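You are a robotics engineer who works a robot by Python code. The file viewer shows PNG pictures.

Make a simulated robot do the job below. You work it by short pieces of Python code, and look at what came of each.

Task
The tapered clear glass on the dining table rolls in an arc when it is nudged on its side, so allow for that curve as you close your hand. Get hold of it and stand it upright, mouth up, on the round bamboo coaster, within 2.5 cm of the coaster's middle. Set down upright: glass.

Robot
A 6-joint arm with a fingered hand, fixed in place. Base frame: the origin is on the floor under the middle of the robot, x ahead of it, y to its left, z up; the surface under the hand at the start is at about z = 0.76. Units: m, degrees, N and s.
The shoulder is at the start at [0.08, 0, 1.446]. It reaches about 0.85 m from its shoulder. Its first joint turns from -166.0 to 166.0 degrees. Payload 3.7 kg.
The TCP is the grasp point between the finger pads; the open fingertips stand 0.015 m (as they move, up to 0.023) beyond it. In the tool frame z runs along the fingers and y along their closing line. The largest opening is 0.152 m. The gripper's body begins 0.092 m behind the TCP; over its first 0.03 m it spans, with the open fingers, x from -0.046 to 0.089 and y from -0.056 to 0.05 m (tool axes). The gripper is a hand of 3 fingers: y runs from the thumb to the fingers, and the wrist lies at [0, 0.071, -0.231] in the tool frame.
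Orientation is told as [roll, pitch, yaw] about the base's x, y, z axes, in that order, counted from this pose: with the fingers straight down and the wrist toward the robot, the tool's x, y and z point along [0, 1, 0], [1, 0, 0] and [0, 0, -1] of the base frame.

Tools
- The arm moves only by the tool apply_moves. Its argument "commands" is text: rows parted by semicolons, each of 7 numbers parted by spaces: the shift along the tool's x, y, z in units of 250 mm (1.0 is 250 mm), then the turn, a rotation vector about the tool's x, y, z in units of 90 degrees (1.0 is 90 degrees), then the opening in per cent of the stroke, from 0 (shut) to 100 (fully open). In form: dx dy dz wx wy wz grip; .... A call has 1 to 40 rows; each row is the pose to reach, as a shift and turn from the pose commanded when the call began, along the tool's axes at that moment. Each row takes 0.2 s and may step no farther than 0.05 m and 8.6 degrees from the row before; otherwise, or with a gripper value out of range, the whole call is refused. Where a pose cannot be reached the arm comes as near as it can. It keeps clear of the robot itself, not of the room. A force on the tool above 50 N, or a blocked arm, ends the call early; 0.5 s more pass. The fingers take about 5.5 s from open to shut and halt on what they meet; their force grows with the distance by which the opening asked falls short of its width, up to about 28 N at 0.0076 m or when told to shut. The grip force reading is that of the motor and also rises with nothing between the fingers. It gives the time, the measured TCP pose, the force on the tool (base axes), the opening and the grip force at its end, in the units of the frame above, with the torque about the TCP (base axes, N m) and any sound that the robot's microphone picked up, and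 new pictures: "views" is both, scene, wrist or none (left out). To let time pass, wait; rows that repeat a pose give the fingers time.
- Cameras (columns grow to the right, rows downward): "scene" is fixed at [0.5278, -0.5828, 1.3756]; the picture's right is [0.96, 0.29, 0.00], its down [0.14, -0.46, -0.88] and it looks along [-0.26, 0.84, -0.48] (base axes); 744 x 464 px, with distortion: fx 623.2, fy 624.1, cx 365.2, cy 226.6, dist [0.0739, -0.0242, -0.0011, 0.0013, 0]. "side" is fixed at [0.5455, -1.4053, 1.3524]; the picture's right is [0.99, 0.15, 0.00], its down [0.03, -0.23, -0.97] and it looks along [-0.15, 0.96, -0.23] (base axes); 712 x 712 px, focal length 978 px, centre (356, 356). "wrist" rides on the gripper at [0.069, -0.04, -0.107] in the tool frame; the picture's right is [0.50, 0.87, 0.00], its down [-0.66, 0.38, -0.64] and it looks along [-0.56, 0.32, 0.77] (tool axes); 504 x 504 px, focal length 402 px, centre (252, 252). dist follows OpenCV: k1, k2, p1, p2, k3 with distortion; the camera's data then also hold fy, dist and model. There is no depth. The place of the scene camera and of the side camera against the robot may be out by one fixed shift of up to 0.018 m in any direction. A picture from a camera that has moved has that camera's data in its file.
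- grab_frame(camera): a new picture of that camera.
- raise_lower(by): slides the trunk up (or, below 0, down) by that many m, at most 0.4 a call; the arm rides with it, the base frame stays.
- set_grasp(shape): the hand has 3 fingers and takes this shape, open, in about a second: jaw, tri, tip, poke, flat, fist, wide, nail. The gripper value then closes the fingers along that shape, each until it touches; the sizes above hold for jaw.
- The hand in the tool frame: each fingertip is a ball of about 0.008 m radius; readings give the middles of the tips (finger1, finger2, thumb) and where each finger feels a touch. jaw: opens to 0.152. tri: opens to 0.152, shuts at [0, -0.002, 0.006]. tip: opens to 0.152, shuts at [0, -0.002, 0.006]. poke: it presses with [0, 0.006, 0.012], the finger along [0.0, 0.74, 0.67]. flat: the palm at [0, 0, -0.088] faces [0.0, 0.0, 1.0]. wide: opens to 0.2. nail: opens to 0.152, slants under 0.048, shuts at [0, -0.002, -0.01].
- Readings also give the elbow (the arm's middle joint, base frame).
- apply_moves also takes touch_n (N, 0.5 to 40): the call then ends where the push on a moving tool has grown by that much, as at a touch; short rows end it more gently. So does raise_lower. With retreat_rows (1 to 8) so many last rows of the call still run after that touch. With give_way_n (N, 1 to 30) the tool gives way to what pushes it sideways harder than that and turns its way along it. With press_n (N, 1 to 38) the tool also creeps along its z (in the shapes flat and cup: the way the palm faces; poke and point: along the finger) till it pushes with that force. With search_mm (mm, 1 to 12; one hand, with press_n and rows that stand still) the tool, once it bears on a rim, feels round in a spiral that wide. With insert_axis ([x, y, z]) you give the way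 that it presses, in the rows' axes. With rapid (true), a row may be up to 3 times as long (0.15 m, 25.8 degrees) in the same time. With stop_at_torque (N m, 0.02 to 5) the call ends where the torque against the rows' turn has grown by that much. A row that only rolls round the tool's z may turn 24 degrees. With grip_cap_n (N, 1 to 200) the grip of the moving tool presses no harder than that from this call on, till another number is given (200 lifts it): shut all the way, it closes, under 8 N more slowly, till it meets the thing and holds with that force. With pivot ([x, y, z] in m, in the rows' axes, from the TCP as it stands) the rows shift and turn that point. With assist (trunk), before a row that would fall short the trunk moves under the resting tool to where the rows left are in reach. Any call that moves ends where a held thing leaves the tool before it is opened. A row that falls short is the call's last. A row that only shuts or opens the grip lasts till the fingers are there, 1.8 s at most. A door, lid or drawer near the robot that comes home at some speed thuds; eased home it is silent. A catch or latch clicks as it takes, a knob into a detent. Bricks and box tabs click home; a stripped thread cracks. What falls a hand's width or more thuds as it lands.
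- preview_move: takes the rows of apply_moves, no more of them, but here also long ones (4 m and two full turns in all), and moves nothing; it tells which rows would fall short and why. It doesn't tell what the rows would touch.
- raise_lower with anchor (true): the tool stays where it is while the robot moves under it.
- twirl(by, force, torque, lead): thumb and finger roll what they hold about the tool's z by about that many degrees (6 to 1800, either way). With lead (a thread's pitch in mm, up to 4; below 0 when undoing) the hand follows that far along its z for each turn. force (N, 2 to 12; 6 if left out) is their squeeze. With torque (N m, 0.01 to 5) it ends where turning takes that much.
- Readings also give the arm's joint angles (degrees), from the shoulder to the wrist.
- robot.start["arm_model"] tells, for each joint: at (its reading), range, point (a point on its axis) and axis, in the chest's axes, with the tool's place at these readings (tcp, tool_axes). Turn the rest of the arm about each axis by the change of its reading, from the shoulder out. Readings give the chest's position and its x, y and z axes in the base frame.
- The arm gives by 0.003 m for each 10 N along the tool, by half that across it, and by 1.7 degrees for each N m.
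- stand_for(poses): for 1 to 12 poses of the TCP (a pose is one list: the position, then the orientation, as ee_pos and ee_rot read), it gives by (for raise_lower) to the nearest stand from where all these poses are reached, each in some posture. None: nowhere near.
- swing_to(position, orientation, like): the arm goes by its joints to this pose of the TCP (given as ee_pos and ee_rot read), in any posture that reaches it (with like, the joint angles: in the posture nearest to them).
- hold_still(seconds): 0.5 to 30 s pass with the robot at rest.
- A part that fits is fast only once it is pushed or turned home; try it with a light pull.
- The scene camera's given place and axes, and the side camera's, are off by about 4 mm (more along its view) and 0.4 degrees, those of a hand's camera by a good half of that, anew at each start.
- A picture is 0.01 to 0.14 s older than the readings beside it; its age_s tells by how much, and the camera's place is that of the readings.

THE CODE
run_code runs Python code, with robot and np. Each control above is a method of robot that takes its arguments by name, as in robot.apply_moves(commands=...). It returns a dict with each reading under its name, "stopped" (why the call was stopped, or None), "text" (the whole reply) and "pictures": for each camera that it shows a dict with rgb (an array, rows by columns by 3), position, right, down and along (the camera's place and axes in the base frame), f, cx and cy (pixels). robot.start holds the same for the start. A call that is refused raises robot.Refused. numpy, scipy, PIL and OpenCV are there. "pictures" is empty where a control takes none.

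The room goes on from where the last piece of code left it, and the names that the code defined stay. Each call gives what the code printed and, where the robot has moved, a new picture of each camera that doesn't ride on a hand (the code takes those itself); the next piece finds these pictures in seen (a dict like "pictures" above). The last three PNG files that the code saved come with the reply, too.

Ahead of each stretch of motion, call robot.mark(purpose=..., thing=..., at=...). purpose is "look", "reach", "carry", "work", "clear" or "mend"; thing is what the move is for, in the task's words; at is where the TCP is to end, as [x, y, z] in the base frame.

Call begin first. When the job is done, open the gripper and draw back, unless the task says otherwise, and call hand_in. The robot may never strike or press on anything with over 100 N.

Request:
begin()

```text
The code runs in /workdir/runs/start0.
t: 0.0
ee_pos: [0.539, 0.0261, 0.9242]
ee_rot: [0.0, 0.0, 0.0]
ft_force: [-0.1, 0.0, -0.4]
moment: [0.07, 0.03, 0.0]
width: 0.1519
grasp_force: 0.0
shape: jaw
fingertips: [[0.073, 0.0416, 0.0054], [-0.0732, 0.0425, 0.0064], [0.0, -0.0836, 0.0062]]
joint angles: [-2.8, 50.2, 0.0, 25.0, 2.0, -115.2, 3.0]
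elbow: [0.3629, 0.0164, 1.2556]
trunk travel left (down, up): [-0.806, 0.034]
chest position: [-0.0003, 0.0003, 1.4471]
chest axes: [[1.0, 0.0, 0.0], [0.0, 1.0, 0.0], [0.0, 0.0, 1.0]]
at 0 s; pictures: scene, side
```

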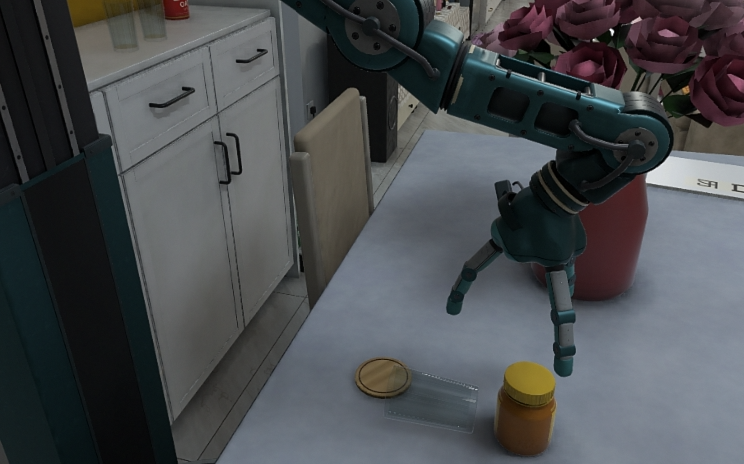

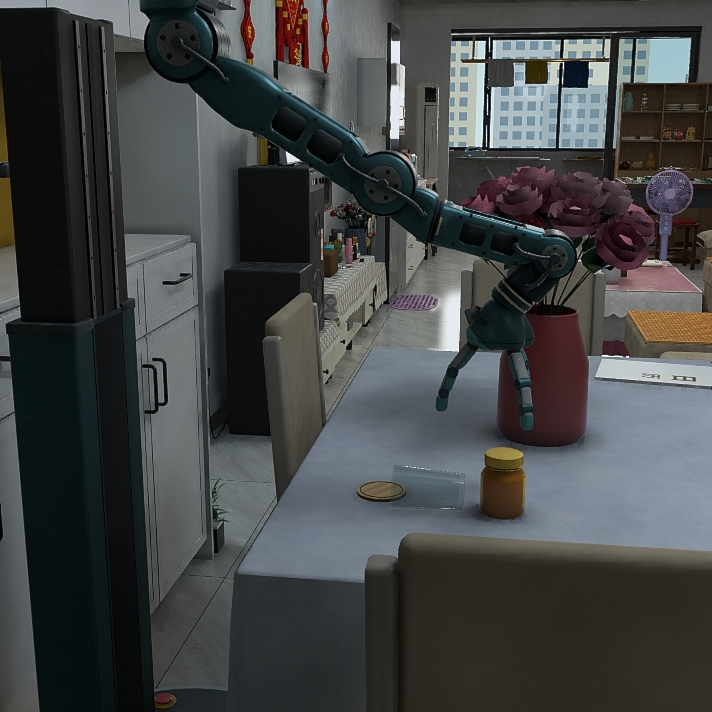

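```python
from PIL import Image
import cv2
print(robot.start.keys())
print(robot.start['arm_model'])
P={}
for c in ['scene','side','wrist']:
    r=robot.grab_frame(camera=c)
    P[c]=r['pictures'][c]
    print(c,{k:v for k,v in P[c].items() if k!='rgb'})
def crop(p,box,s,name):
    im=Image.fromarray(p['rgb']).crop(box); im=im.resize((im.width*s,im.height*s),Image.BICUBIC); im.save(name)
crop(P['scene'],(340,330,580,464),5,'a.png')
crop(P['side'],(345,430,545,540),6,'b.png')
crop(P['wrist'],(0,0,504,504),2,'c.png')
```

```text
dict_keys(['stopped', 'text', 't', 'ee_pos', 'ee_rot', 'ft_force', 'moment', 'width', 'grasp_force', 'shape', 'fingertips', 'joint angles', 'elbow', 'trunk travel left (down, up)', 'chest position', 'chest axes', 'pictures', 'arm_model'])
{'at': [-2.84, 50.19, 0.0, 25.02, 2.02, -115.17, 3.04], 'range': [[-164.0, 164.0], [-66.0, 124.0], [0.0, 0.0], [2.0, 147.0], [-164.0, 164.0], [-115.0, 55.0], [-172.0, 172.0]], 'point': [[0.0799, 0.0, 0.0983], [0.0799, 0.0, 0.0001], [0.1585, 0.0039, -0.0655], [0.3642, 0.0141, -0.1915], [0.4362, 0.0177, -0.2468], [0.608, 0.0262, -0.2922], [0.563, 0.0262, -0.3458]], 'axis': [[0.0, 0.0, -1.0], [0.0496, -0.9988, 0.0], [0.0, 0.0, 0.0], [0.0496, -0.9988, 0.0], [0.9657, 0.048, -0.2552], [0.0406, -0.9986, -0.034], [-0.6427, 0.0, -0.7661]], 'slides': [False, False, False, False, False, False, False], 'tcp': [0.5373, 0.0262, -0.5227], 'tool_axes': [[0.0, 1.0, 0.0], [1.0, 0.0, 0.0001], [0.0001, 0.0, -1.0]]}
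scene {'position': array([ 0.5278, -0.5828,  1.3756]), 'right': array([0.9565, 0.2917, 0.    ]), 'down': array([ 0.1387, -0.455 , -0.8796]), 'along': array([-0.2566,  0.8414, -0.4757]), 'f': 623.2, 'cx': 365.2, 'cy': 226.6, 'fy': 624.1, 'dist': array([ 0.0739, -0.0242, -0.0011,  0.0013,  0.    ]), 'model': 'radial', 'age_s': 0.05}
side {'position': array([ 0.5455, -1.4053,  1.3524]), 'right': array([0.9885, 0.151 , 0.    ]), 'down': array([ 0.0345, -0.2257, -0.9736]), 'along': array([-0.147 ,  0.9624, -0.2283]), 'f': 978.1, 'cx': 356.0, 'cy': 356.0, 'age_s': 0.093}
wrist {'position': array([0.4972, 0.0958, 1.0284]), 'right': array([ 8.658e-01,  5.004e-01, -3.000e-04]), 'down': array([ 0.383 , -0.6622,  0.644 ]), 'along': array([ 0.322 , -0.5576, -0.7651]), 'f': 401.7, 'cx': 252.0, 'cy': 252.0, 'age_s': 0.021}
at 0 s; pictures: a.png, b.png, c.png
```

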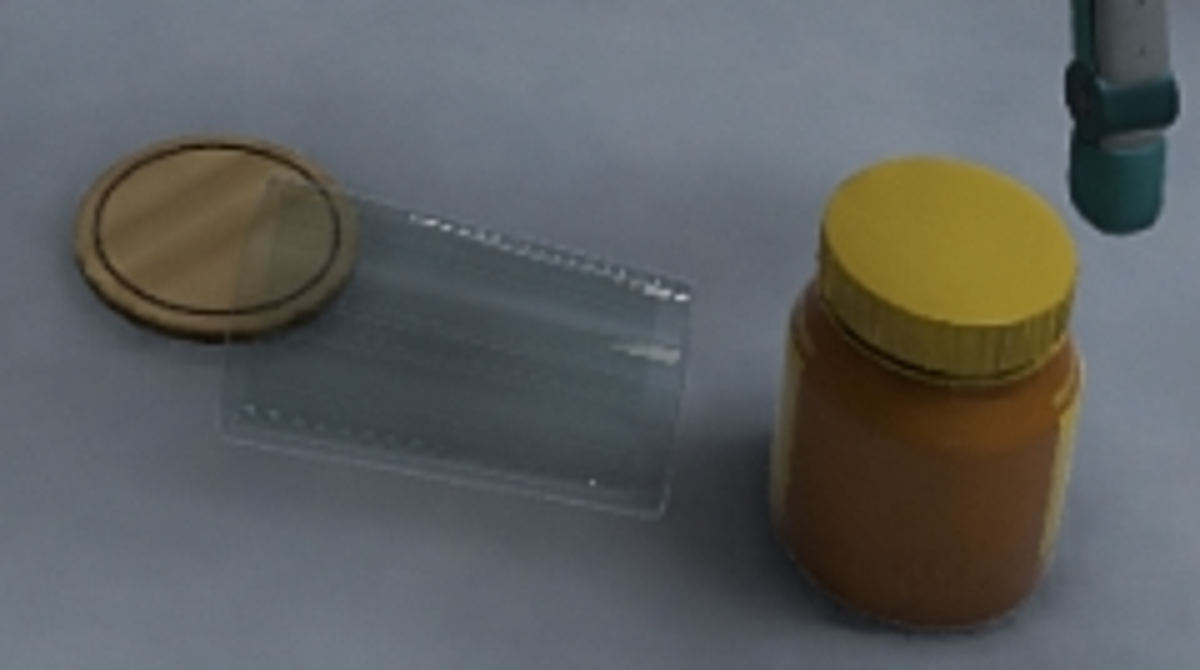

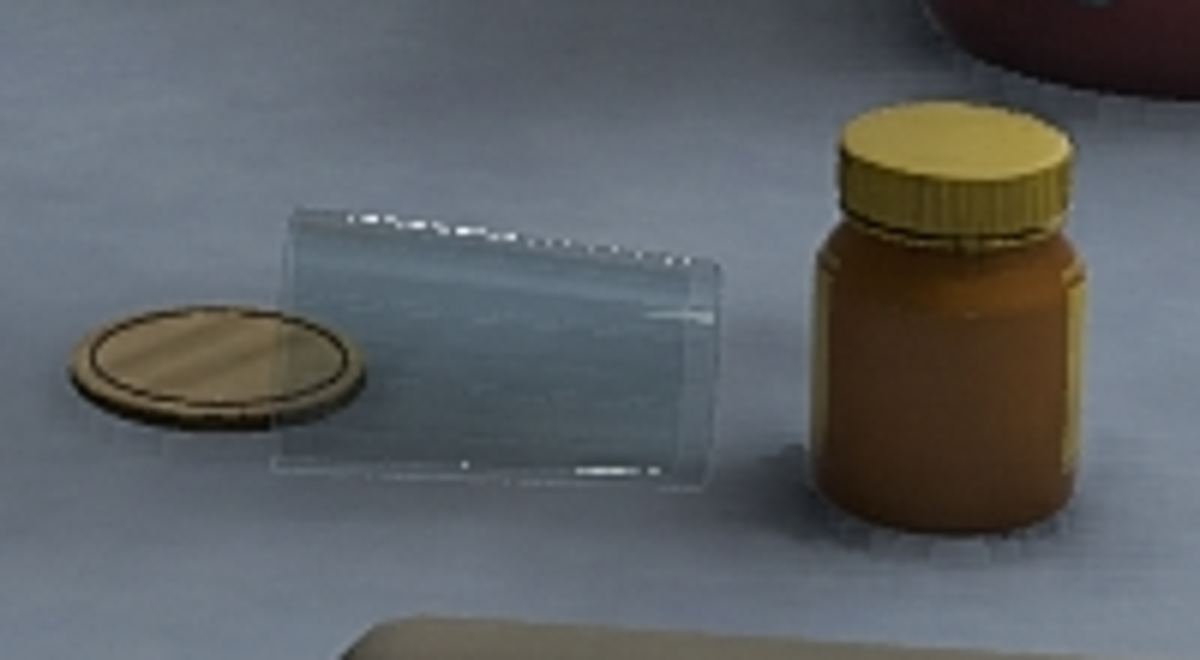

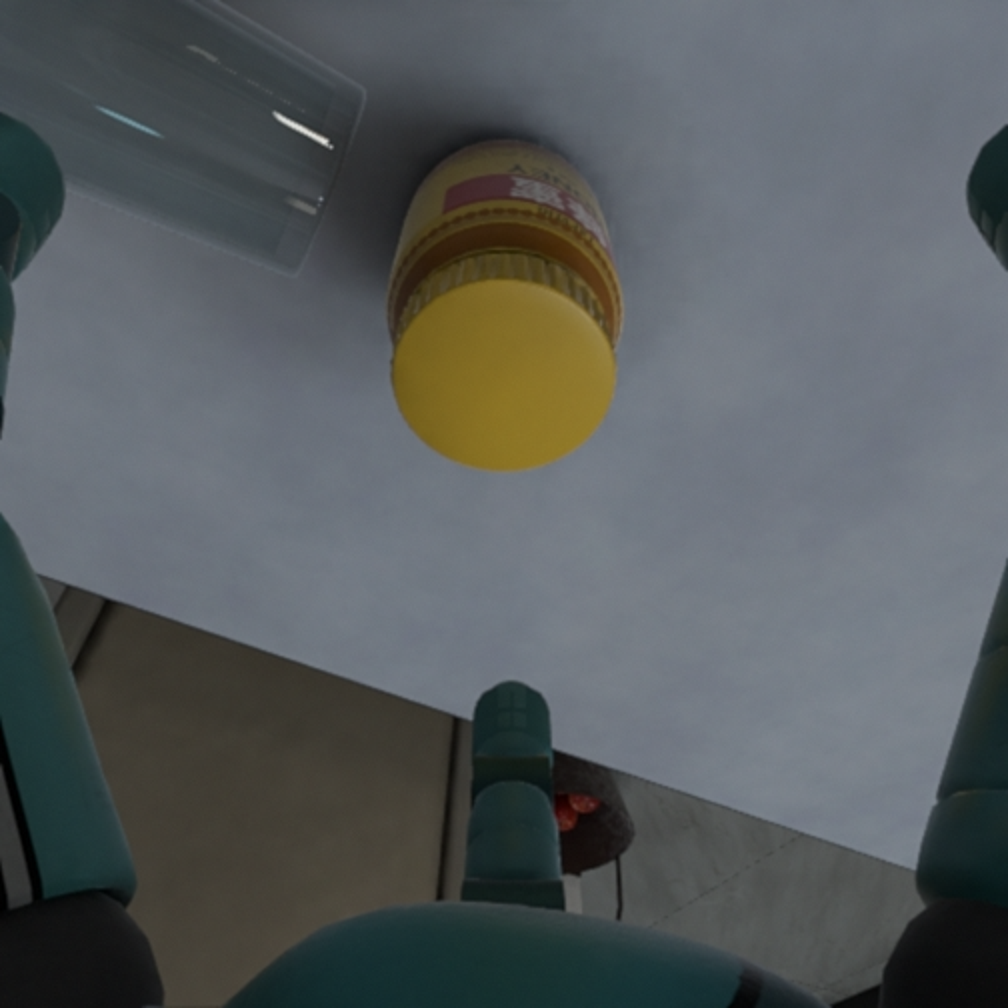

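```python
from scipy.spatial.transform import Rotation as Rot
from scipy.optimize import least_squares
def proj(p,X,shift=np.zeros(3)):
    X=np.atleast_2d(X)-(p['position']+shift)
    x=X@p['right'];y=X@p['down'];z=X@p['along']
    x=x/z;y=y/z
    if 'dist' in p:
        k1,k2,p1,p2,k3=p['dist'];r2=x*x+y*y
        f=1+k1*r2+k2*r2**2+k3*r2**3
        x,y=x*f+2*p1*x*y+p2*(r2+2*x*x),y*f+p1*(r2+2*y*y)+2*p2*x*y
    return np.stack([p['f']*x+p['cx'],p.get('fy',p['f'])*y+p['cy']],1)
def ray(p,u,v):
    if 'dist' in p:
        K=np.array([[p['f'],0,p['cx']],[0,p['fy'],p['cy']],[0,0,1]])
        x,y=cv2.undistortPoints(np.array([[[u,v]]],float),K,np.array(p['dist'])).ravel()
    else: x,y=(u-p['cx'])/p['f'],(v-p['cy'])/p['f']
    d=x*p['right']+y*p['down']+p['along'];return d/np.linalg.norm(d)
def onz(p,u,v,z,shift=np.zeros(3)):
    d=ray(p,u,v);o=p['position']+shift;return o+d*(z-o[2])/d[2]
R0=np.array([[0,1,0],[1,0,0],[0,0,-1.]]).T
def Rof(rpy): return Rot.from_euler('xyz',rpy,degrees=True).as_matrix()@R0
def rpyof(R): return Rot.from_matrix(R@R0.T).as_euler('xyz',degrees=True)
def avg(c,n=8):
    ims=[]
    for i in range(n):
        p=robot.grab_frame(camera=c)['pictures'][c];ims.append(p['rgb'].astype(float))
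    p=dict(p);p['rgbf']=np.mean(ims,0);p['rgb']=p['rgbf'].round().astype(np.uint8);return p
for c in P: P[c]=avg(c)
s=robot.start
tips=np.array(s['ee_pos'])+np.array(s['fingertips'])@Rof(s['ee_rot']).T
print(tips)
for c in P: print(c,proj(P[c],tips))
def crop(p,box,s,name,pts=None,gain=1.0,lines=None):
    im=np.clip(p['rgb'].astype(float)*gain,0,255).astype(np.uint8)
    im=Image.fromarray(im).crop(box); im=np.array(im.resize((im.width*s,im.height*s),Image.BICUBIC))
    if pts is not None:
        for q in pts:
            cv2.circle(im,(int((q[0]+.5-box[0])*s),int((q[1]+.5-box[1])*s)),2,(255,0,0),-1)
    Image.fromarray(im).save(name)
crop(P['scene'],(430,250,610,390),6,'a.png',proj(P['scene'],tips),1.6)
crop(P['side'],(420,350,560,450),8,'b.png',proj(P['side'],tips),1.6)
print(robot.grab_frame(camera='side')['text'])
```

```text
[[ 0.5806  0.0991  0.9188]
 [ 0.5815 -0.0471  0.9178]
 [ 0.4554  0.0261  0.918 ]]
scene [[567.0130267  306.58822732]
 [565.29543871 386.96027364]
 [455.7479424  323.10706254]]
side [[522.13588337 409.1795912 ]
 [524.01823374 438.25386066]
 [439.41929767 419.51516666]]
wrist [[524.64142105 101.36497212]
 [255.17456089 368.84891902]
 [ -7.70946453 102.27797923]]
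taken
at 0 s; pictures: a.png, b.png
```

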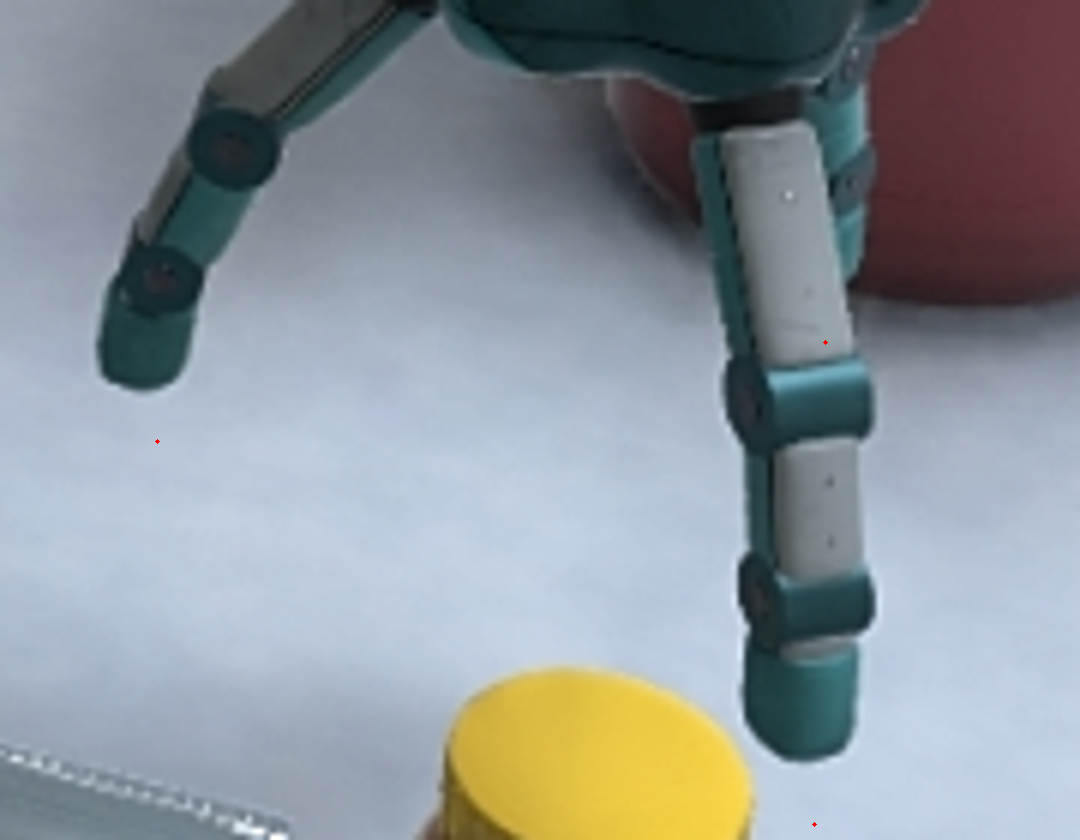

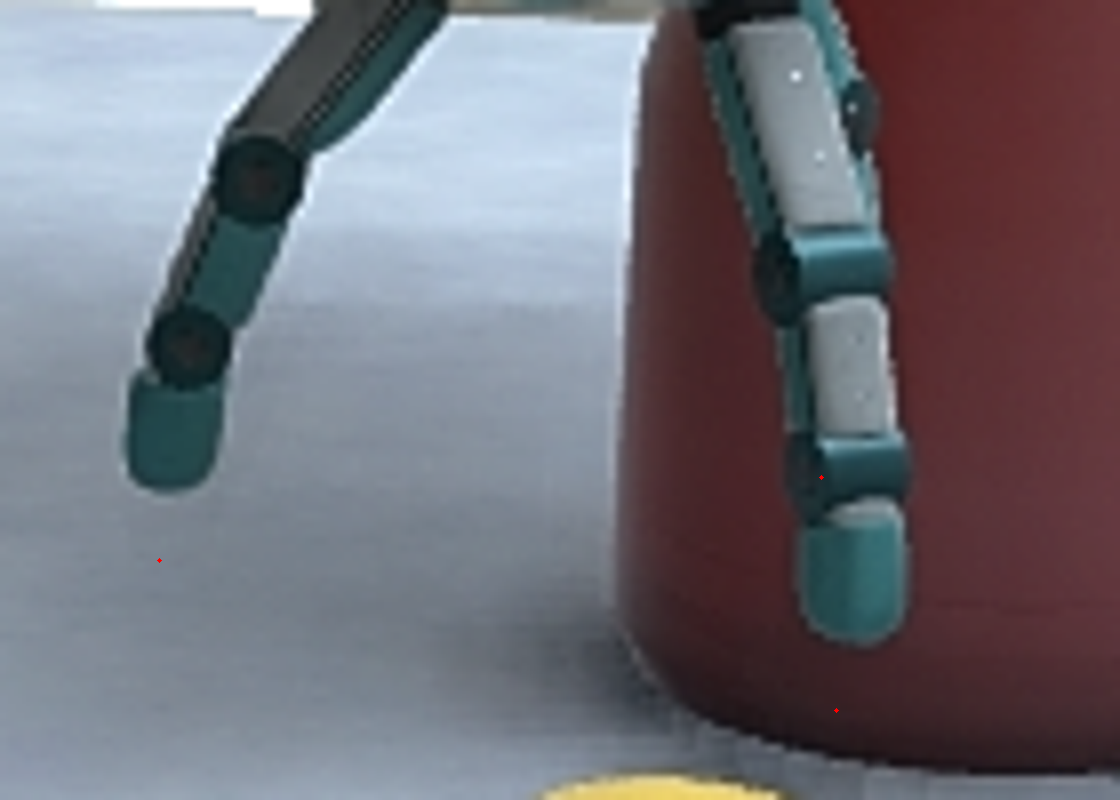

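```python
def px(c,u,v):
    o,s={'scene':((340,330),5),'side':((345,430),6),'wrist':((0,0),2)}[c]
    return np.array([o[0]+u/s-.5,o[1]+v/s-.5])
def camadj(p,sh,rv):
    q=dict(p);R=Rot.from_rotvec(rv).as_matrix()
    q['position']=p['position']+sh
    for k in ['right','down','along']: q[k]=R@p[k]
    return q
def cone(g,zt,n=180):
    bx,by,yaw,L,rb,rm=g
    a=np.arctan2(rm-rb,L)
    h=np.array([np.cos(yaw),np.sin(yaw),0]);ax=h*np.cos(a)+np.array([0,0,np.sin(a)])
    e1=np.array([-h[1],h[0],0]);e2=np.cross(ax,e1)
    B=np.array([bx,by,zt+rb*np.cos(a)]);M=B+L*ax
    t=np.linspace(0,2*np.pi,n,endpoint=False)[:,None]
    c=np.cos(t)*e1+np.sin(t)*e2
    return B,M,B+rb*c,M+rm*c
def circ(c,r,n=180):
    t=np.linspace(0,2*np.pi,n,endpoint=False)
    return np.array(c)+r*np.stack([np.cos(t),np.sin(t),0*t],1)
from scipy.spatial import ConvexHull
def hulld(pts,q):
    eq=ConvexHull(pts).equations
    return (np.atleast_2d(q)@eq[:,:2].T+eq[:,2]).max(1)
gl={'scene':[(300,183),(660,275),(250,446),(630,513),(690,320),(668,485),(262,205),(223,405),(238,300),(683,400)],
    'side':[(320,211),(690,256),(300,469),(680,489),(722,290),(710,465),(287,240),(273,440),(718,380)],
    'wrist':[(217,0),(350,80),(70,192),(280,271),(361,115),(306,255),(338,180)]}
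lid={'scene':[(821,222),(1077,258),(925,156),(975,326)],'side':[(840,140),(1072,143),(955,101),(957,181)],'wrist':[(392,370),(616,372),(503,279),(505,471)]}
ring={'scene':[(97,228),(339,228),(220,145),(216,313)],'side':[(92,357),(348,357),(220,310),(220,405)]}
tp={'scene':{2:(453.5,307.5),1:(563,368.2)},'side':{2:(440.75,405.25),1:(526.4,424.1)}}
def unpack(x):
    C={}
    for i,c in enumerate(['scene','side','wrist']):
        C[c]=camadj(P[c],x[3+6*i:6+6*i]+(x[:3] if c!='wrist' else 0),x[6+6*i:9+6*i])
    return C,x[21],x[22:28],x[28:32],x[32:36]
def res(x):
    C,zt,g,l,k=unpack(x);r=[x[:3]/0.01,[(zt-.76)/.005],[(k[2]-zt-.007)/.003]]
    for i in range(3):
        f=.6 if i==2 else 1
        r+= [x[3+6*i:6+6*i]/(.003*f),x[6+6*i:9+6*i]/(np.radians(.3)*f)]
    B,M,cb,cm=cone(g,zt)
    for c in gl: r.append(hulld(proj(C[c],np.vstack([cb,cm])),[px(c,*q) for q in gl[c]])/.7)
    for c in lid: r.append(hulld(proj(C[c],circ(l[:3],l[3])),[px(c,*q) for q in lid[c]])/.7)
    for c in ring: r.append(hulld(proj(C[c],circ(k[:3],k[3])),[px(c,*q) for q in ring[c]])/.5)
    for c in tp:
        for j in tp[c]: r.append((proj(C[c],tips[j])[0]-tp[c][j])/1.5)
    return np.concatenate(r)
x0=np.r_[0,0,-.015,np.zeros(18),.76,.49,0,np.pi,.11,.03,.035,.55,0,.86,.03,.35,.07,.767,.035]
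sol=least_squares(res,x0,x_scale=.01);x=sol.x
np.set_printoptions(precision=4,suppress=True,linewidth=150)
C,zt,g,l,k=unpack(x)
sd=np.sqrt(np.diag(np.linalg.inv(sol.jac.T@sol.jac)))
print(sol.cost,x[:21]);print('zt',zt,'glass',g,np.degrees(g[2]),'lid',l,'ring',k);print(sd[21:])
B,M,cb,cm=cone(g,zt);print(B,M)
crop(P['scene'],(340,330,580,464),5,'a.png',proj(C['scene'],np.vstack([cb,cm])[::6]),1.5)
crop(P['side'],(345,430,545,540),6,'b.png',proj(C['side'],np.vstack([cb,cm])[::6]),1.5)
crop(P['wrist'],(0,0,504,504),2,'c.png',proj(C['wrist'],np.vstack([cb,cm])[::6]),1.5)
```

```text
65.53757405946624 [ 0.0023 -0.0096 -0.0107  0.001  -0.0021  0.0003 -0.0035  0.0071 -0.0078 -0.0008  0.0012 -0.0012 -0.0054 -0.0003  0.0025  0.0002  0.0005  0.0009
 -0.0006 -0.002   0.0024]
zt 0.7598286793149879 glass [ 0.4933 -0.0016  3.1322  0.1084  0.0298  0.033 ] 179.45989977599845 lid [0.5515 0.0031 0.8541 0.0283] ring [0.3597 0.0548 0.7651 0.0341]
[0.0016 0.001  0.0017 0.0073 0.0009 0.0004 0.0004 0.0009 0.0016 0.0013 0.0003 0.0014 0.0028 0.0021 0.0004]
[ 0.4933 -0.0016  0.7896] [ 0.385  -0.0005  0.7929]
at 0 s; pictures: a.png, b.png, c.png
```

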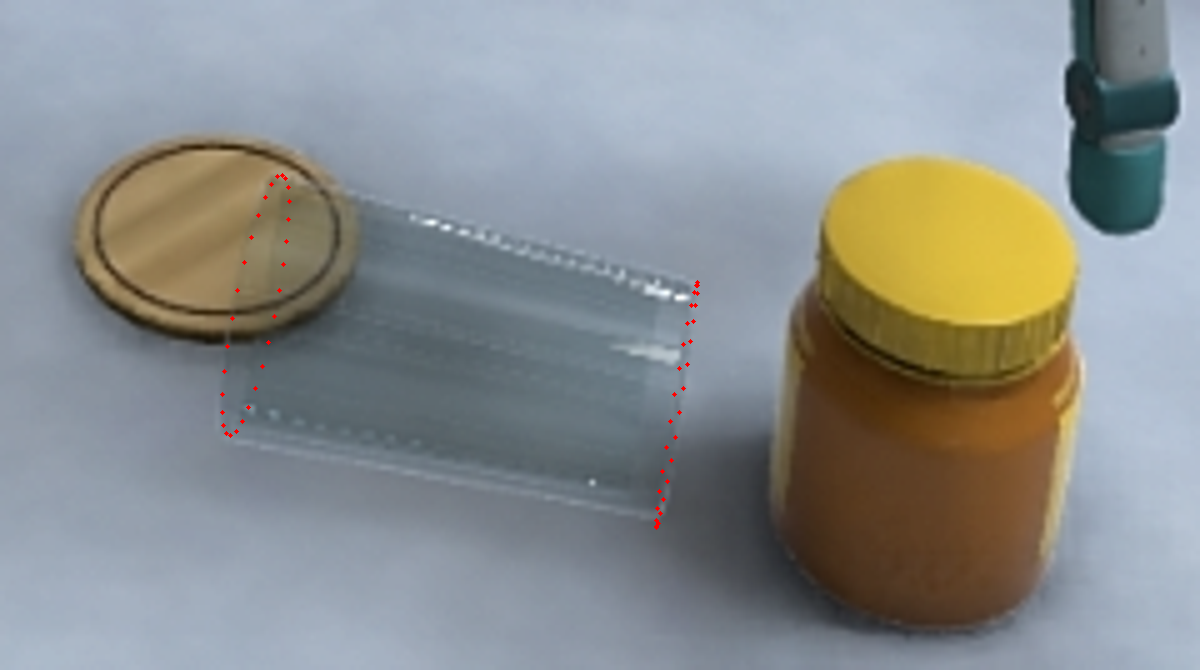

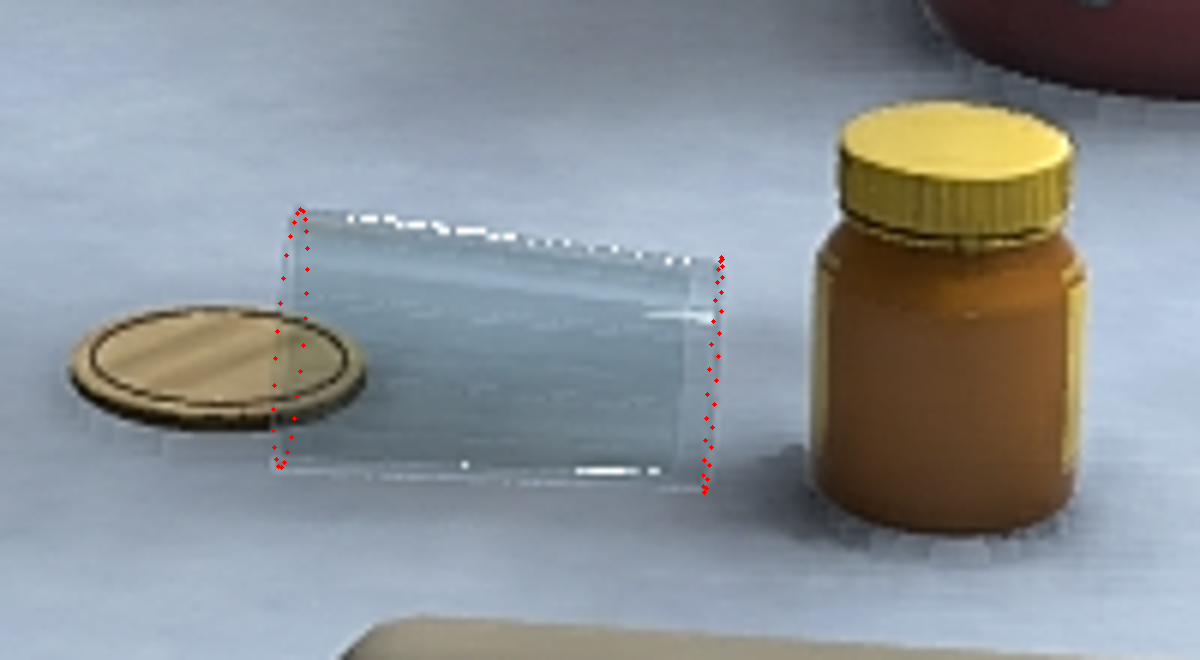

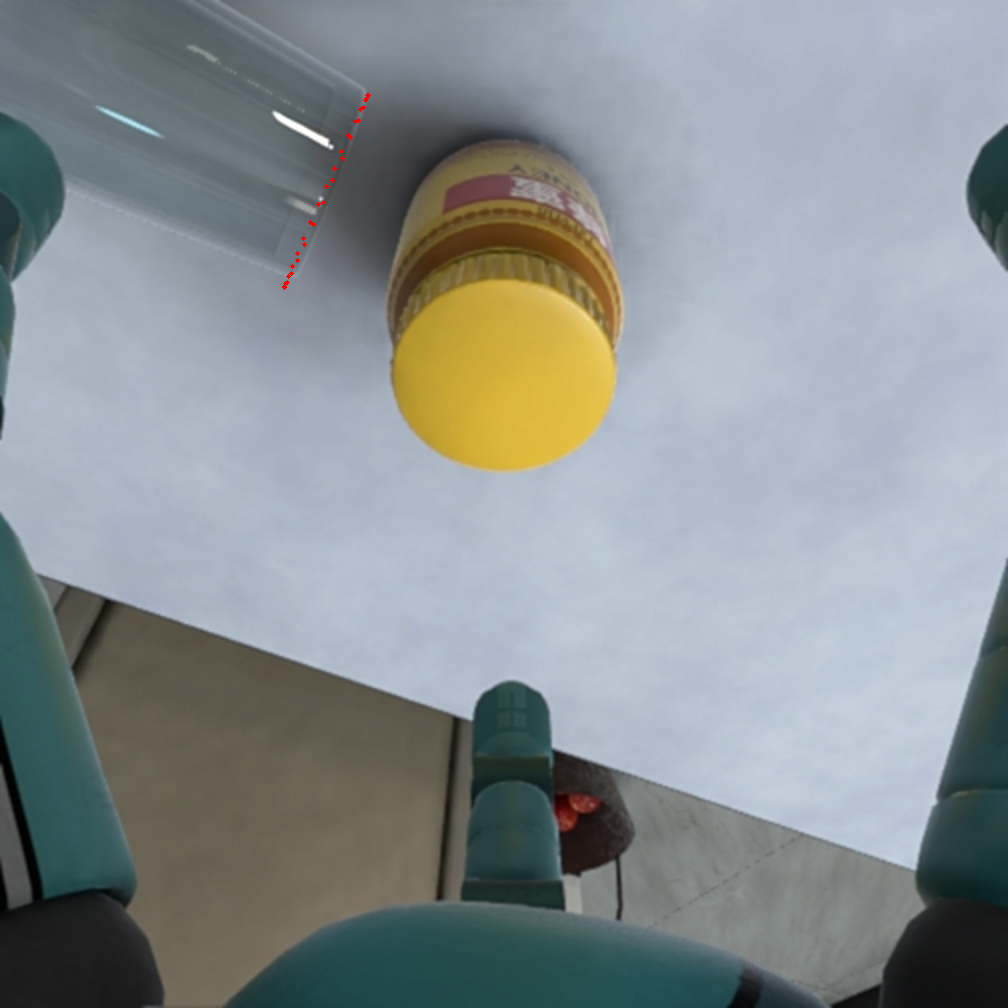

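```python
best=None
for yaw in [172,176,180,184,188,192]:
  for z0 in [.75,.76]:
    x0=x.copy();x0[24]=np.radians(yaw);x0[21]=z0
    s_=least_squares(res,x0,x_scale=.01)
    print(yaw,s_.cost,np.degrees(s_.x[24]),s_.x[21:28])
    if best is None or s_.cost<best.cost: best=s_
print(np.round(best.fun,1))
def enh(p,box,s,name,pts=None):
    im=p['rgbf'][box[1]:box[3],box[0]:box[2]] if 'rgbf' in p else p['rgb'][box[1]:box[3],box[0]:box[2]].astype(float)
    lo,hi=np.percentile(im,[2,99.5]);im=np.clip((im-lo)/(hi-lo)*255,0,255).astype(np.uint8)
    im=cv2.resize(im,None,fx=s,fy=s,interpolation=cv2.INTER_CUBIC)
    if pts is not None:
        for q in pts: cv2.circle(im,(int((q[0]+.5-box[0])*s),int((q[1]+.5-box[1])*s)),2,(255,0,0),-1)
    Image.fromarray(im).save(name)
enh(P['scene'],(375,355,490,440),10,'a.png')
enh(P['side'],(380,455,475,520),12,'b.png')
enh(P['wrist'],(0,0,200,150),6,'c.png')
```

```text
172 10.893548874663672 182.17062211011452 [0.7599 0.494  0.0007 3.1795 0.1093 0.0284 0.0335]
172 65.53757405028405 179.45991371451356 [ 0.7598  0.4933 -0.0016  3.1322  0.1084  0.0298  0.033 ]
176 10.893548874663743 182.17062226745648 [0.7599 0.494  0.0007 3.1795 0.1093 0.0284 0.0335]
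176 65.53757405069041 179.45991737392444 [ 0.7598  0.4933 -0.0016  3.1322  0.1084  0.0298  0.033 ]
180 10.893548874663603 182.17062206600835 [0.7599 0.494  0.0007 3.1795 0.1093 0.0284 0.0335]
180 65.53757405036274 179.45990971760602 [ 0.7598  0.4933 -0.0016  3.1322  0.1084  0.0298  0.033 ]
184 10.893548874663903 182.17062208373983 [0.7599 0.494  0.0007 3.1795 0.1093 0.0284 0.0335]
184 10.893548874663889 182.17062198508825 [0.7599 0.494  0.0007 3.1795 0.1093 0.0284 0.0335]
188 10.893548874663953 182.17062197108987 [0.7599 0.494  0.0007 3.1795 0.1093 0.0284 0.0335]
188 10.893548874664178 182.17062200161843 [0.7599 0.494  0.0007 3.1795 0.1093 0.0284 0.0335]
192 10.89354887466434 182.1706218584106 [0.7599 0.494  0.0007 3.1795 0.1093 0.0284 0.0335]
192 10.89354887466432 182.17062199644045 [0.7599 0.494  0.0007 3.1795 0.1093 0.0284 0.0335]
[ 0.3 -0.8 -1.2 -0.  -0.6  0.4 -0.7  0.  -0.7  0.7 -0.7 -0.3  0.5 -0.4 -1.  -0.4  0.6  0.2  0.5  1.  -0.2 -0.2  0.3 -0.5  0.   0.2 -0.2 -0.9 -0.1
 -0.5 -0.2 -0.3  0.4 -0.1  0.8 -0.5  0.4 -0.1  0.1  0.8  0.3  0.4  0.3 -0.3  0.5 -0.6  0.3 -1.2  0.9  1.   0.4  0.6 -0.  -0.1  1.1  0.5  0.9  0.
 -0.1 -0.6 -0.8 -0.5 -0.2 -0.1 -0.1  0.5  0.1  0.3  0.4  0.5  0.  -0.1 -0.   0.4 -0.3 -0.5 -0.7]
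at 0 s; pictures: a.png, b.png, c.png
```

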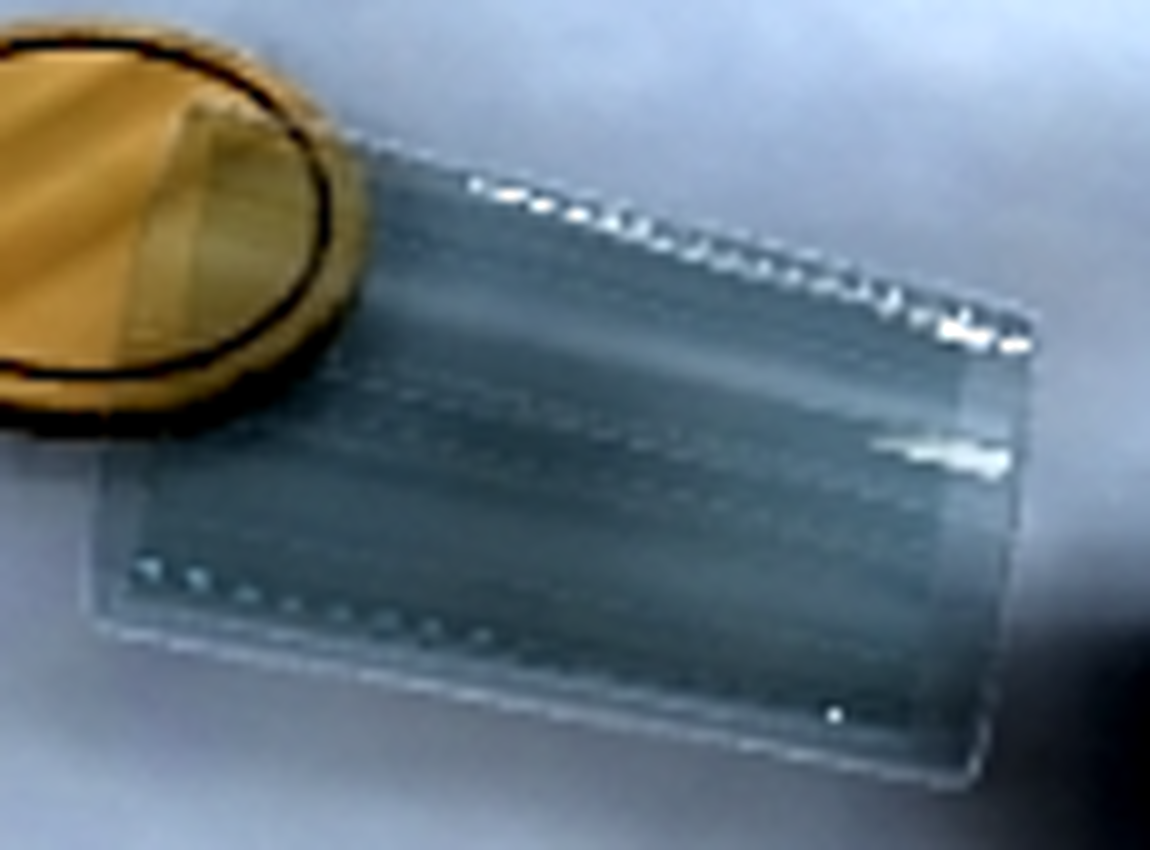

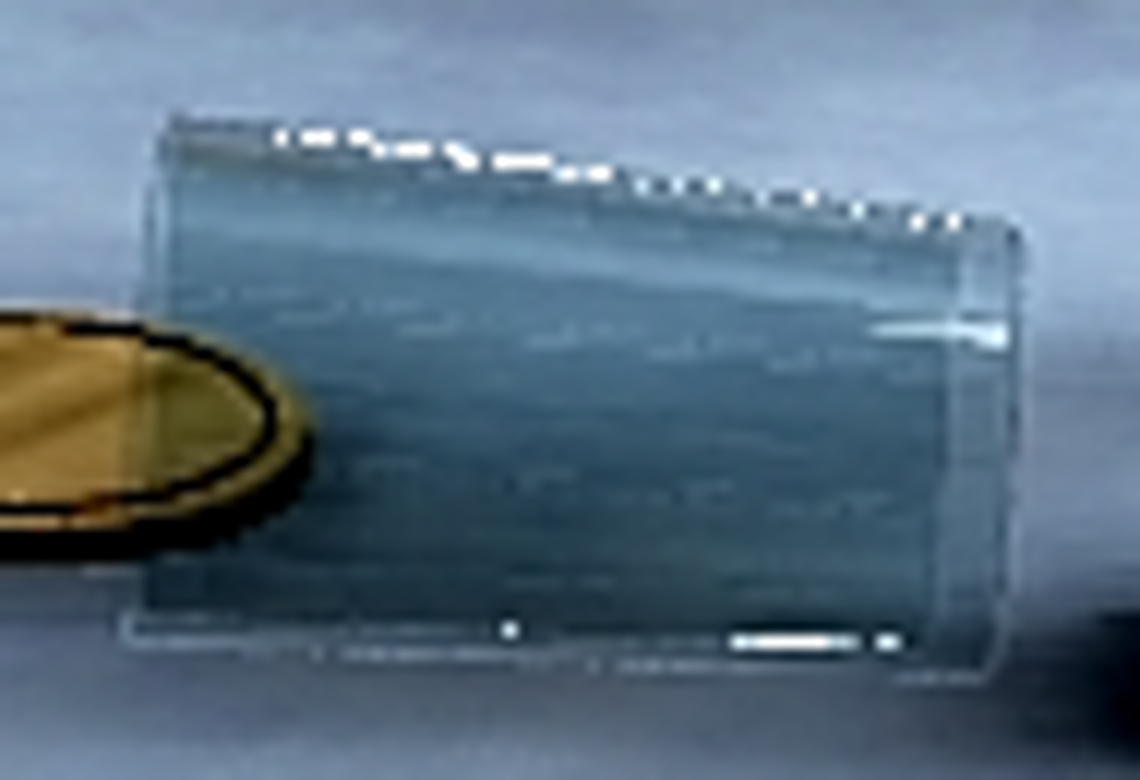

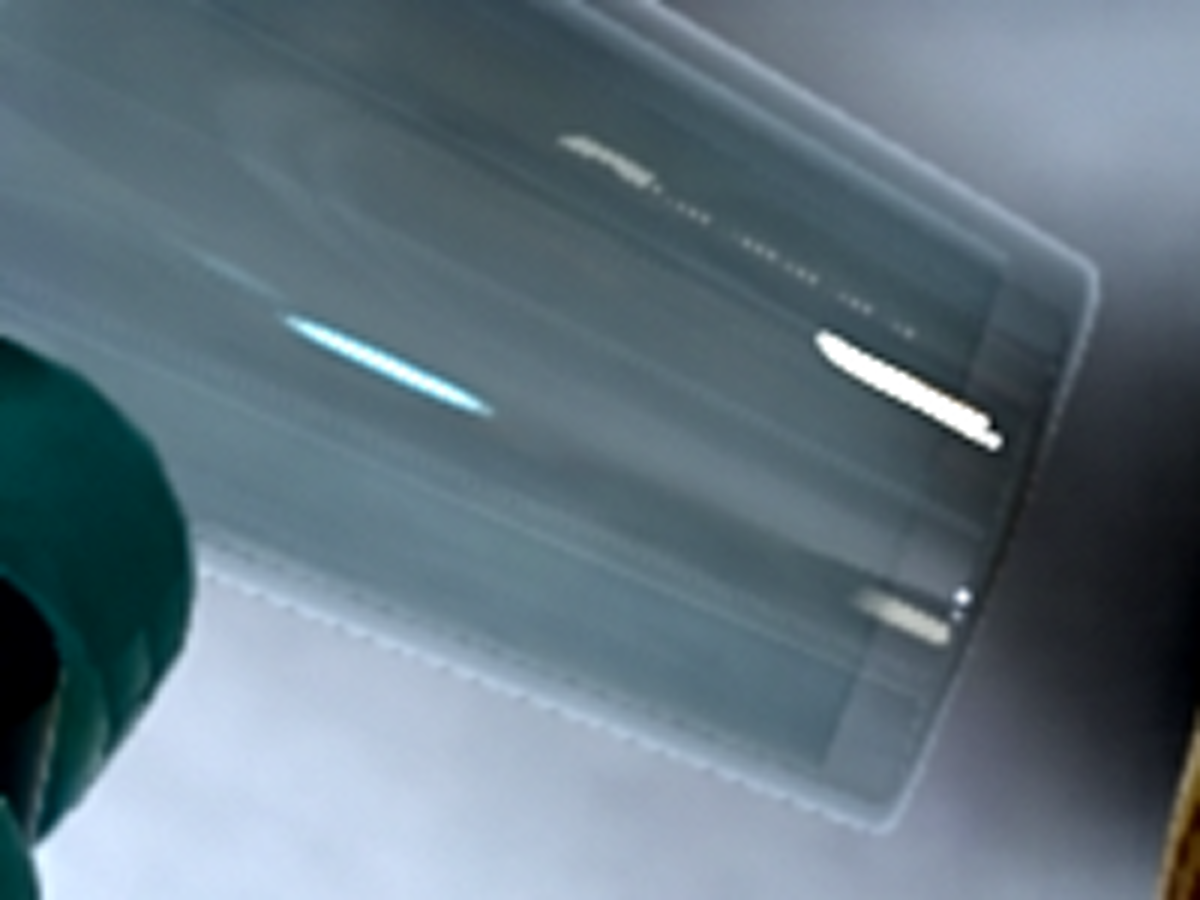

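```python
x=best.x;C,zt,g,l,k=unpack(x);B,M,cb,cm=cone(g,zt);xcal=x.copy()
print('B',B,'M',M,'lid',l,'coaster',k)
print('table edge',onz(C['scene'],218,463,zt),onz(C['scene'],424,131,zt),onz(C['side'],237,572,zt))
print('vase',onz(C['side'],543,446,zt),onz(C['scene'],590,300,zt))
am=robot.start['arm_model'];q0=np.array(am['at']);lim=np.array(am['range'])
def fk(q,chest=np.array(robot.start['chest position'])):
    R=np.eye(3);t=np.zeros(3);pts=[]
    for i in range(7):
        p=np.array(am['point'][i]);a=np.array(am['axis'][i]);pts.append(R@p+t+chest)
        if np.linalg.norm(a)<.5: continue
        Ri=Rot.from_rotvec(a/np.linalg.norm(a)*np.radians(q[i]-q0[i])).as_matrix()
        t=R@(p-Ri@p)+t;R=R@Ri
    return R@np.array(am['tcp'])+t+chest,R@np.array(am['tool_axes']).T,np.array(pts)
idx=[0,1,3,4,5,6]
def ik(p,R,qi,dz=0):
    ch=np.array(robot.start['chest position'])+[0,0,dz]
    def f(v):
        q=np.zeros(7);q[idx]=v;pp,RR,_=fk(q,ch)
        return np.r_[(pp-p)*1000,Rot.from_matrix(RR@R.T).as_rotvec()*300,(v-qi[idx])*1e-3]
    s=least_squares(f,qi[idx]);q=np.zeros(7);q[idx]=s.x;return q,np.linalg.norm(s.fun[:6]),fk(q,ch)[2]
ax=(B-M)/np.linalg.norm(B-M)   # mouth -> base
side=np.cross([0,0,1],ax);side/=np.linalg.norm(side);upg=np.cross(ax,side)
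def graspR(phi):
    ph=np.radians(phi);z=ax*np.cos(ph)-upg*np.sin(ph);u=upg*np.cos(ph)+ax*np.sin(ph)
    w=np.cross(z,u)  # 120 deg direction in tool
    a=np.radians(30)
    X=u*np.cos(a)-w*np.sin(a);Y=u*np.sin(a)+w*np.cos(a)
    return np.stack([X,Y,z],1)
def row(p0,Ra,p,R,grip):
    return ' '.join('%.5f'%v for v in np.r_[Ra.T@(p-p0)/.25,Rot.from_matrix(Ra.T@R).as_rotvec(degrees=True)/90])+' %.2f'%grip
ps=np.array(robot.start['ee_pos']);Rs=Rof(robot.start['ee_rot'])
from scipy.spatial.transform import Slerp
for phi in [15,20,25,30,35]:
    Rg=graspR(phi);pg=M+ax*.03-Rg[:,2]*.015
    sl=Slerp([0,1],Rot.from_matrix([Rs,Rg]));q=q0.copy()
    for t in np.linspace(0,1,11):
        q,e,pts=ik(ps+(pg-ps)*t,sl(t).as_matrix(),q)
    print(phi,pg,rpyof(Rg),q.round(1),e.round(2),'elbow',pts[3],'wrist',pts[5])
    print(robot.preview_move(commands=';'.join(row(ps,Rs,ps+(pg-ps)*t,sl(t).as_matrix(),66) for t in np.linspace(0,1,15)[1:]))['text'])
    print(robot.stand_for(poses=[list(map(float,np.r_[pg,rpyof(Rg)]))])['text'])
```

```text
B [0.494  0.0007 0.7883] M [ 0.3849 -0.0034  0.7933] lid [0.5515 0.0029 0.8541 0.0284] coaster [0.3605 0.0533 0.7652 0.034 ]
table edge [ 0.2105 -0.1422  0.7599] [0.2061 1.0534 0.7599] [ 0.2094 -0.2609  0.7599]
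vase [0.624  0.327  0.7599] [0.6378 0.331  0.7599]
15 [ 0.4006 -0.0028  0.7965] [ 69.8389 -28.4566 -77.906 ] [ 32.3 -11.    0.   57.5  73.1 -58.6 -46.1] 0.0 elbow [0.0538 0.0166 1.1054] wrist [ 0.1941 -0.0719  0.9   ]
would fall short: row 1, 2, 3, 4, 5, 6, 7, 8, 9, 10, 11, 12, 13, 14 (row 1: joint 5 at its end (1 is at the shoulder); short by 0.013 m and 6.0 degrees; another posture of the arm reaches the last pose; with assist the robot looks for a place from which the rows are in reach)
fingertips at the last pose, as now bent (base frame): [[0.43, -0.001, 0.874], [0.395, -0.076, 0.753], [0.389, 0.07, 0.753]]
by: 0.0
20 [ 0.401  -0.0028  0.7977] [ 64.2856 -27.4823 -75.2998] [ 29.9 -12.9   0.   65.3  66.  -58.8 -33.7] 0.0 elbow [0.0433 0.0212 1.1066] wrist [ 0.2044 -0.0716  0.9191]
would fall short: row 1, 2, 3, 4, 5, 6, 7, 8, 9, 10, 11, 12, 13, 14 (row 1: joint 5 at its end (1 is at the shoulder); short by 0.013 m and 6.0 degrees; another posture of the arm reaches the last pose; with assist the robot looks for a place from which the rows are in reach)
fingertips at the last pose, as now bent (base frame): [[0.437, -0.001, 0.872], [0.391, -0.076, 0.755], [0.386, 0.07, 0.755]]
by: 0.0
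25 [ 0.4016 -0.0028  0.7989] [ 58.8402 -26.2919 -72.8356] [ 27.6 -13.9   0.   71.3  59.4 -60.1 -22.2] 0.0 elbow [0.0373 0.0224 1.1074] wrist [ 0.2162 -0.0711  0.9371]
would fall short: row 1, 2, 3, 4, 5, 6, 7, 8, 9, 10, 11, 12, 13, 14 (row 1: joint 5 at its end (1 is at the shoulder); short by 0.013 m and 6.0 degrees; another posture of the arm reaches the last pose; with assist the robot looks for a place from which the rows are in reach)
fingertips at the last pose, as now bent (base frame): [[0.444, -0.001, 0.869], [0.388, -0.076, 0.757], [0.383, 0.069, 0.758]]
by: -0.3
30 [ 0.4022 -0.0028  0.8   ] [ 53.5145 -24.9004 -70.5333] [ 25.3 -14.1   0.   76.2  53.4 -62.4 -11.6] 0.0 elbow [0.0353 0.0212 1.1076] wrist [ 0.2297 -0.0706  0.9541]
would fall short: row 1, 2, 3, 4, 5, 6, 7, 8, 9, 10, 11, 12, 13, 14 (row 1: joint 5 at its end (1 is at the shoulder); short by 0.012 m and 5.0 degrees; another posture of the arm reaches the last pose; with assist the robot looks for a place from which the rows are in reach)
fingertips at the last pose, as now bent (base frame): [[0.451, -0.001, 0.866], [0.386, -0.076, 0.76], [0.38, 0.069, 0.76]]
by: -0.3
35 [ 0.403  -0.0027  0.8011] [ 48.3152 -23.3244 -68.4078] [ 23.1 -13.6   0.   79.9  48.2 -65.6  -2.1] 0.0 elbow [0.037  0.0184 1.1072] wrist [ 0.2445 -0.07    0.9699]
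would fall short: row 1, 2, 3, 4, 5, 6, 7, 8, 9, 10, 11, 12, 13, 14 (row 1: joint 5 at its end (1 is at the shoulder); short by 0.012 m and 5.0 degrees; another posture of the arm reaches the last pose; with assist the robot looks for a place from which the rows are in reach)
fingertips at the last pose, as now bent (base frame): [[0.458, 0.0, 0.863], [0.383, -0.076, 0.763], [0.378, 0.069, 0.763]]
by: -0.1
at 0 s; pictures: scene, side
```

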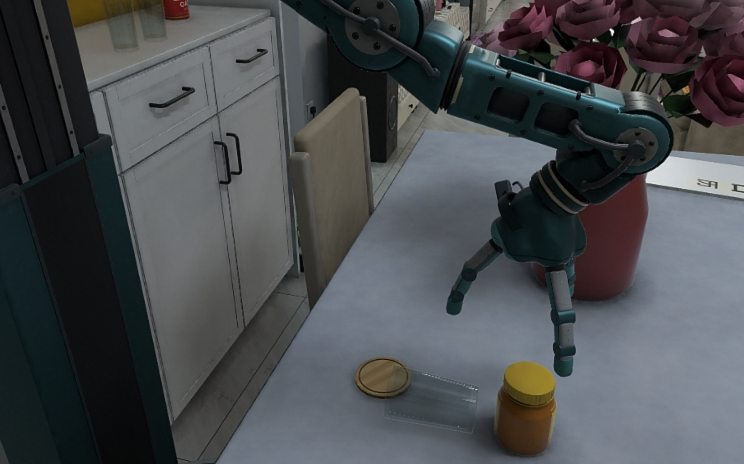

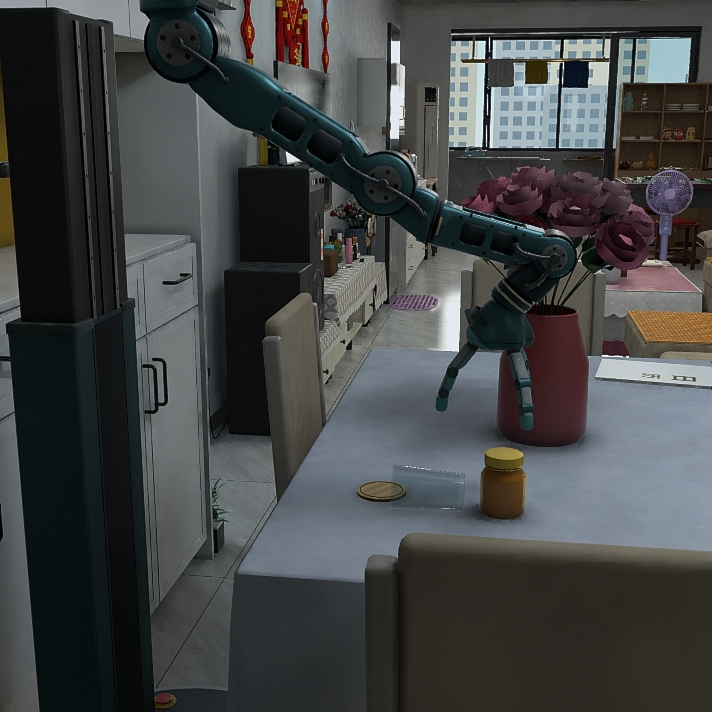

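```python
off=ps-fk(q0)[0];print('fk offset',off)
def jpath(qa,qb,n):
    out=[]
    for t in np.linspace(0,1,n+1)[1:]:
        p,R,_=fk(qa+(qb-qa)*t);out.append((p+off*(1-t),R))
    return out
for phi in [15,20,25,30,35,40]:
    Rg=graspR(phi);pg=M+ax*.03-Rg[:,2]*.015
    qg,e,pts=ik(pg,Rg,np.array([30,-12,0,65,66,-58,-33.]))
    print(phi,qg.round(1),pts[3])
    print(robot.preview_move(commands=';'.join(row(ps,Rs,p,R,66) for p,R in jpath(q0,qg,30)))['text'])
```

```text
fk offset [ 0.002  -0.0004 -0.0002]
15 [ 32.3 -11.    0.   57.5  73.1 -58.6 -46.1] [0.0538 0.0166 1.1054]
every row is in reach
fingertips at the last pose, as now bent (base frame): [[0.43, -0.001, 0.874], [0.395, -0.076, 0.753], [0.389, 0.07, 0.753]]
20 [ 29.9 -12.9   0.   65.3  66.  -58.8 -33.7] [0.0433 0.0212 1.1066]
every row is in reach
fingertips at the last pose, as now bent (base frame): [[0.437, -0.001, 0.872], [0.391, -0.076, 0.755], [0.386, 0.07, 0.755]]
25 [ 27.6 -13.9   0.   71.3  59.4 -60.1 -22.2] [0.0373 0.0224 1.1074]
every row is in reach
fingertips at the last pose, as now bent (base frame): [[0.444, -0.001, 0.869], [0.388, -0.076, 0.757], [0.383, 0.069, 0.758]]
30 [ 25.3 -14.1   0.   76.2  53.4 -62.4 -11.6] [0.0353 0.0212 1.1076]
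every row is in reach
fingertips at the last pose, as now bent (base frame): [[0.451, -0.001, 0.866], [0.386, -0.076, 0.76], [0.38, 0.069, 0.76]]
35 [ 23.1 -13.6   0.   79.9  48.2 -65.6  -2.1] [0.037  0.0184 1.1072]
every row is in reach
fingertips at the last pose, as now bent (base frame): [[0.458, 0.0, 0.863], [0.383, -0.076, 0.763], [0.378, 0.069, 0.763]]
40 [ 21.1 -12.6   0.   82.6  43.8 -69.5   6.4] [0.0422 0.0147 1.1064]
every row is in reach
fingertips at the last pose, as now bent (base frame): [[0.464, 0.0, 0.859], [0.381, -0.076, 0.766], [0.375, 0.069, 0.766]]
at 0 s; pictures: scene, side
```

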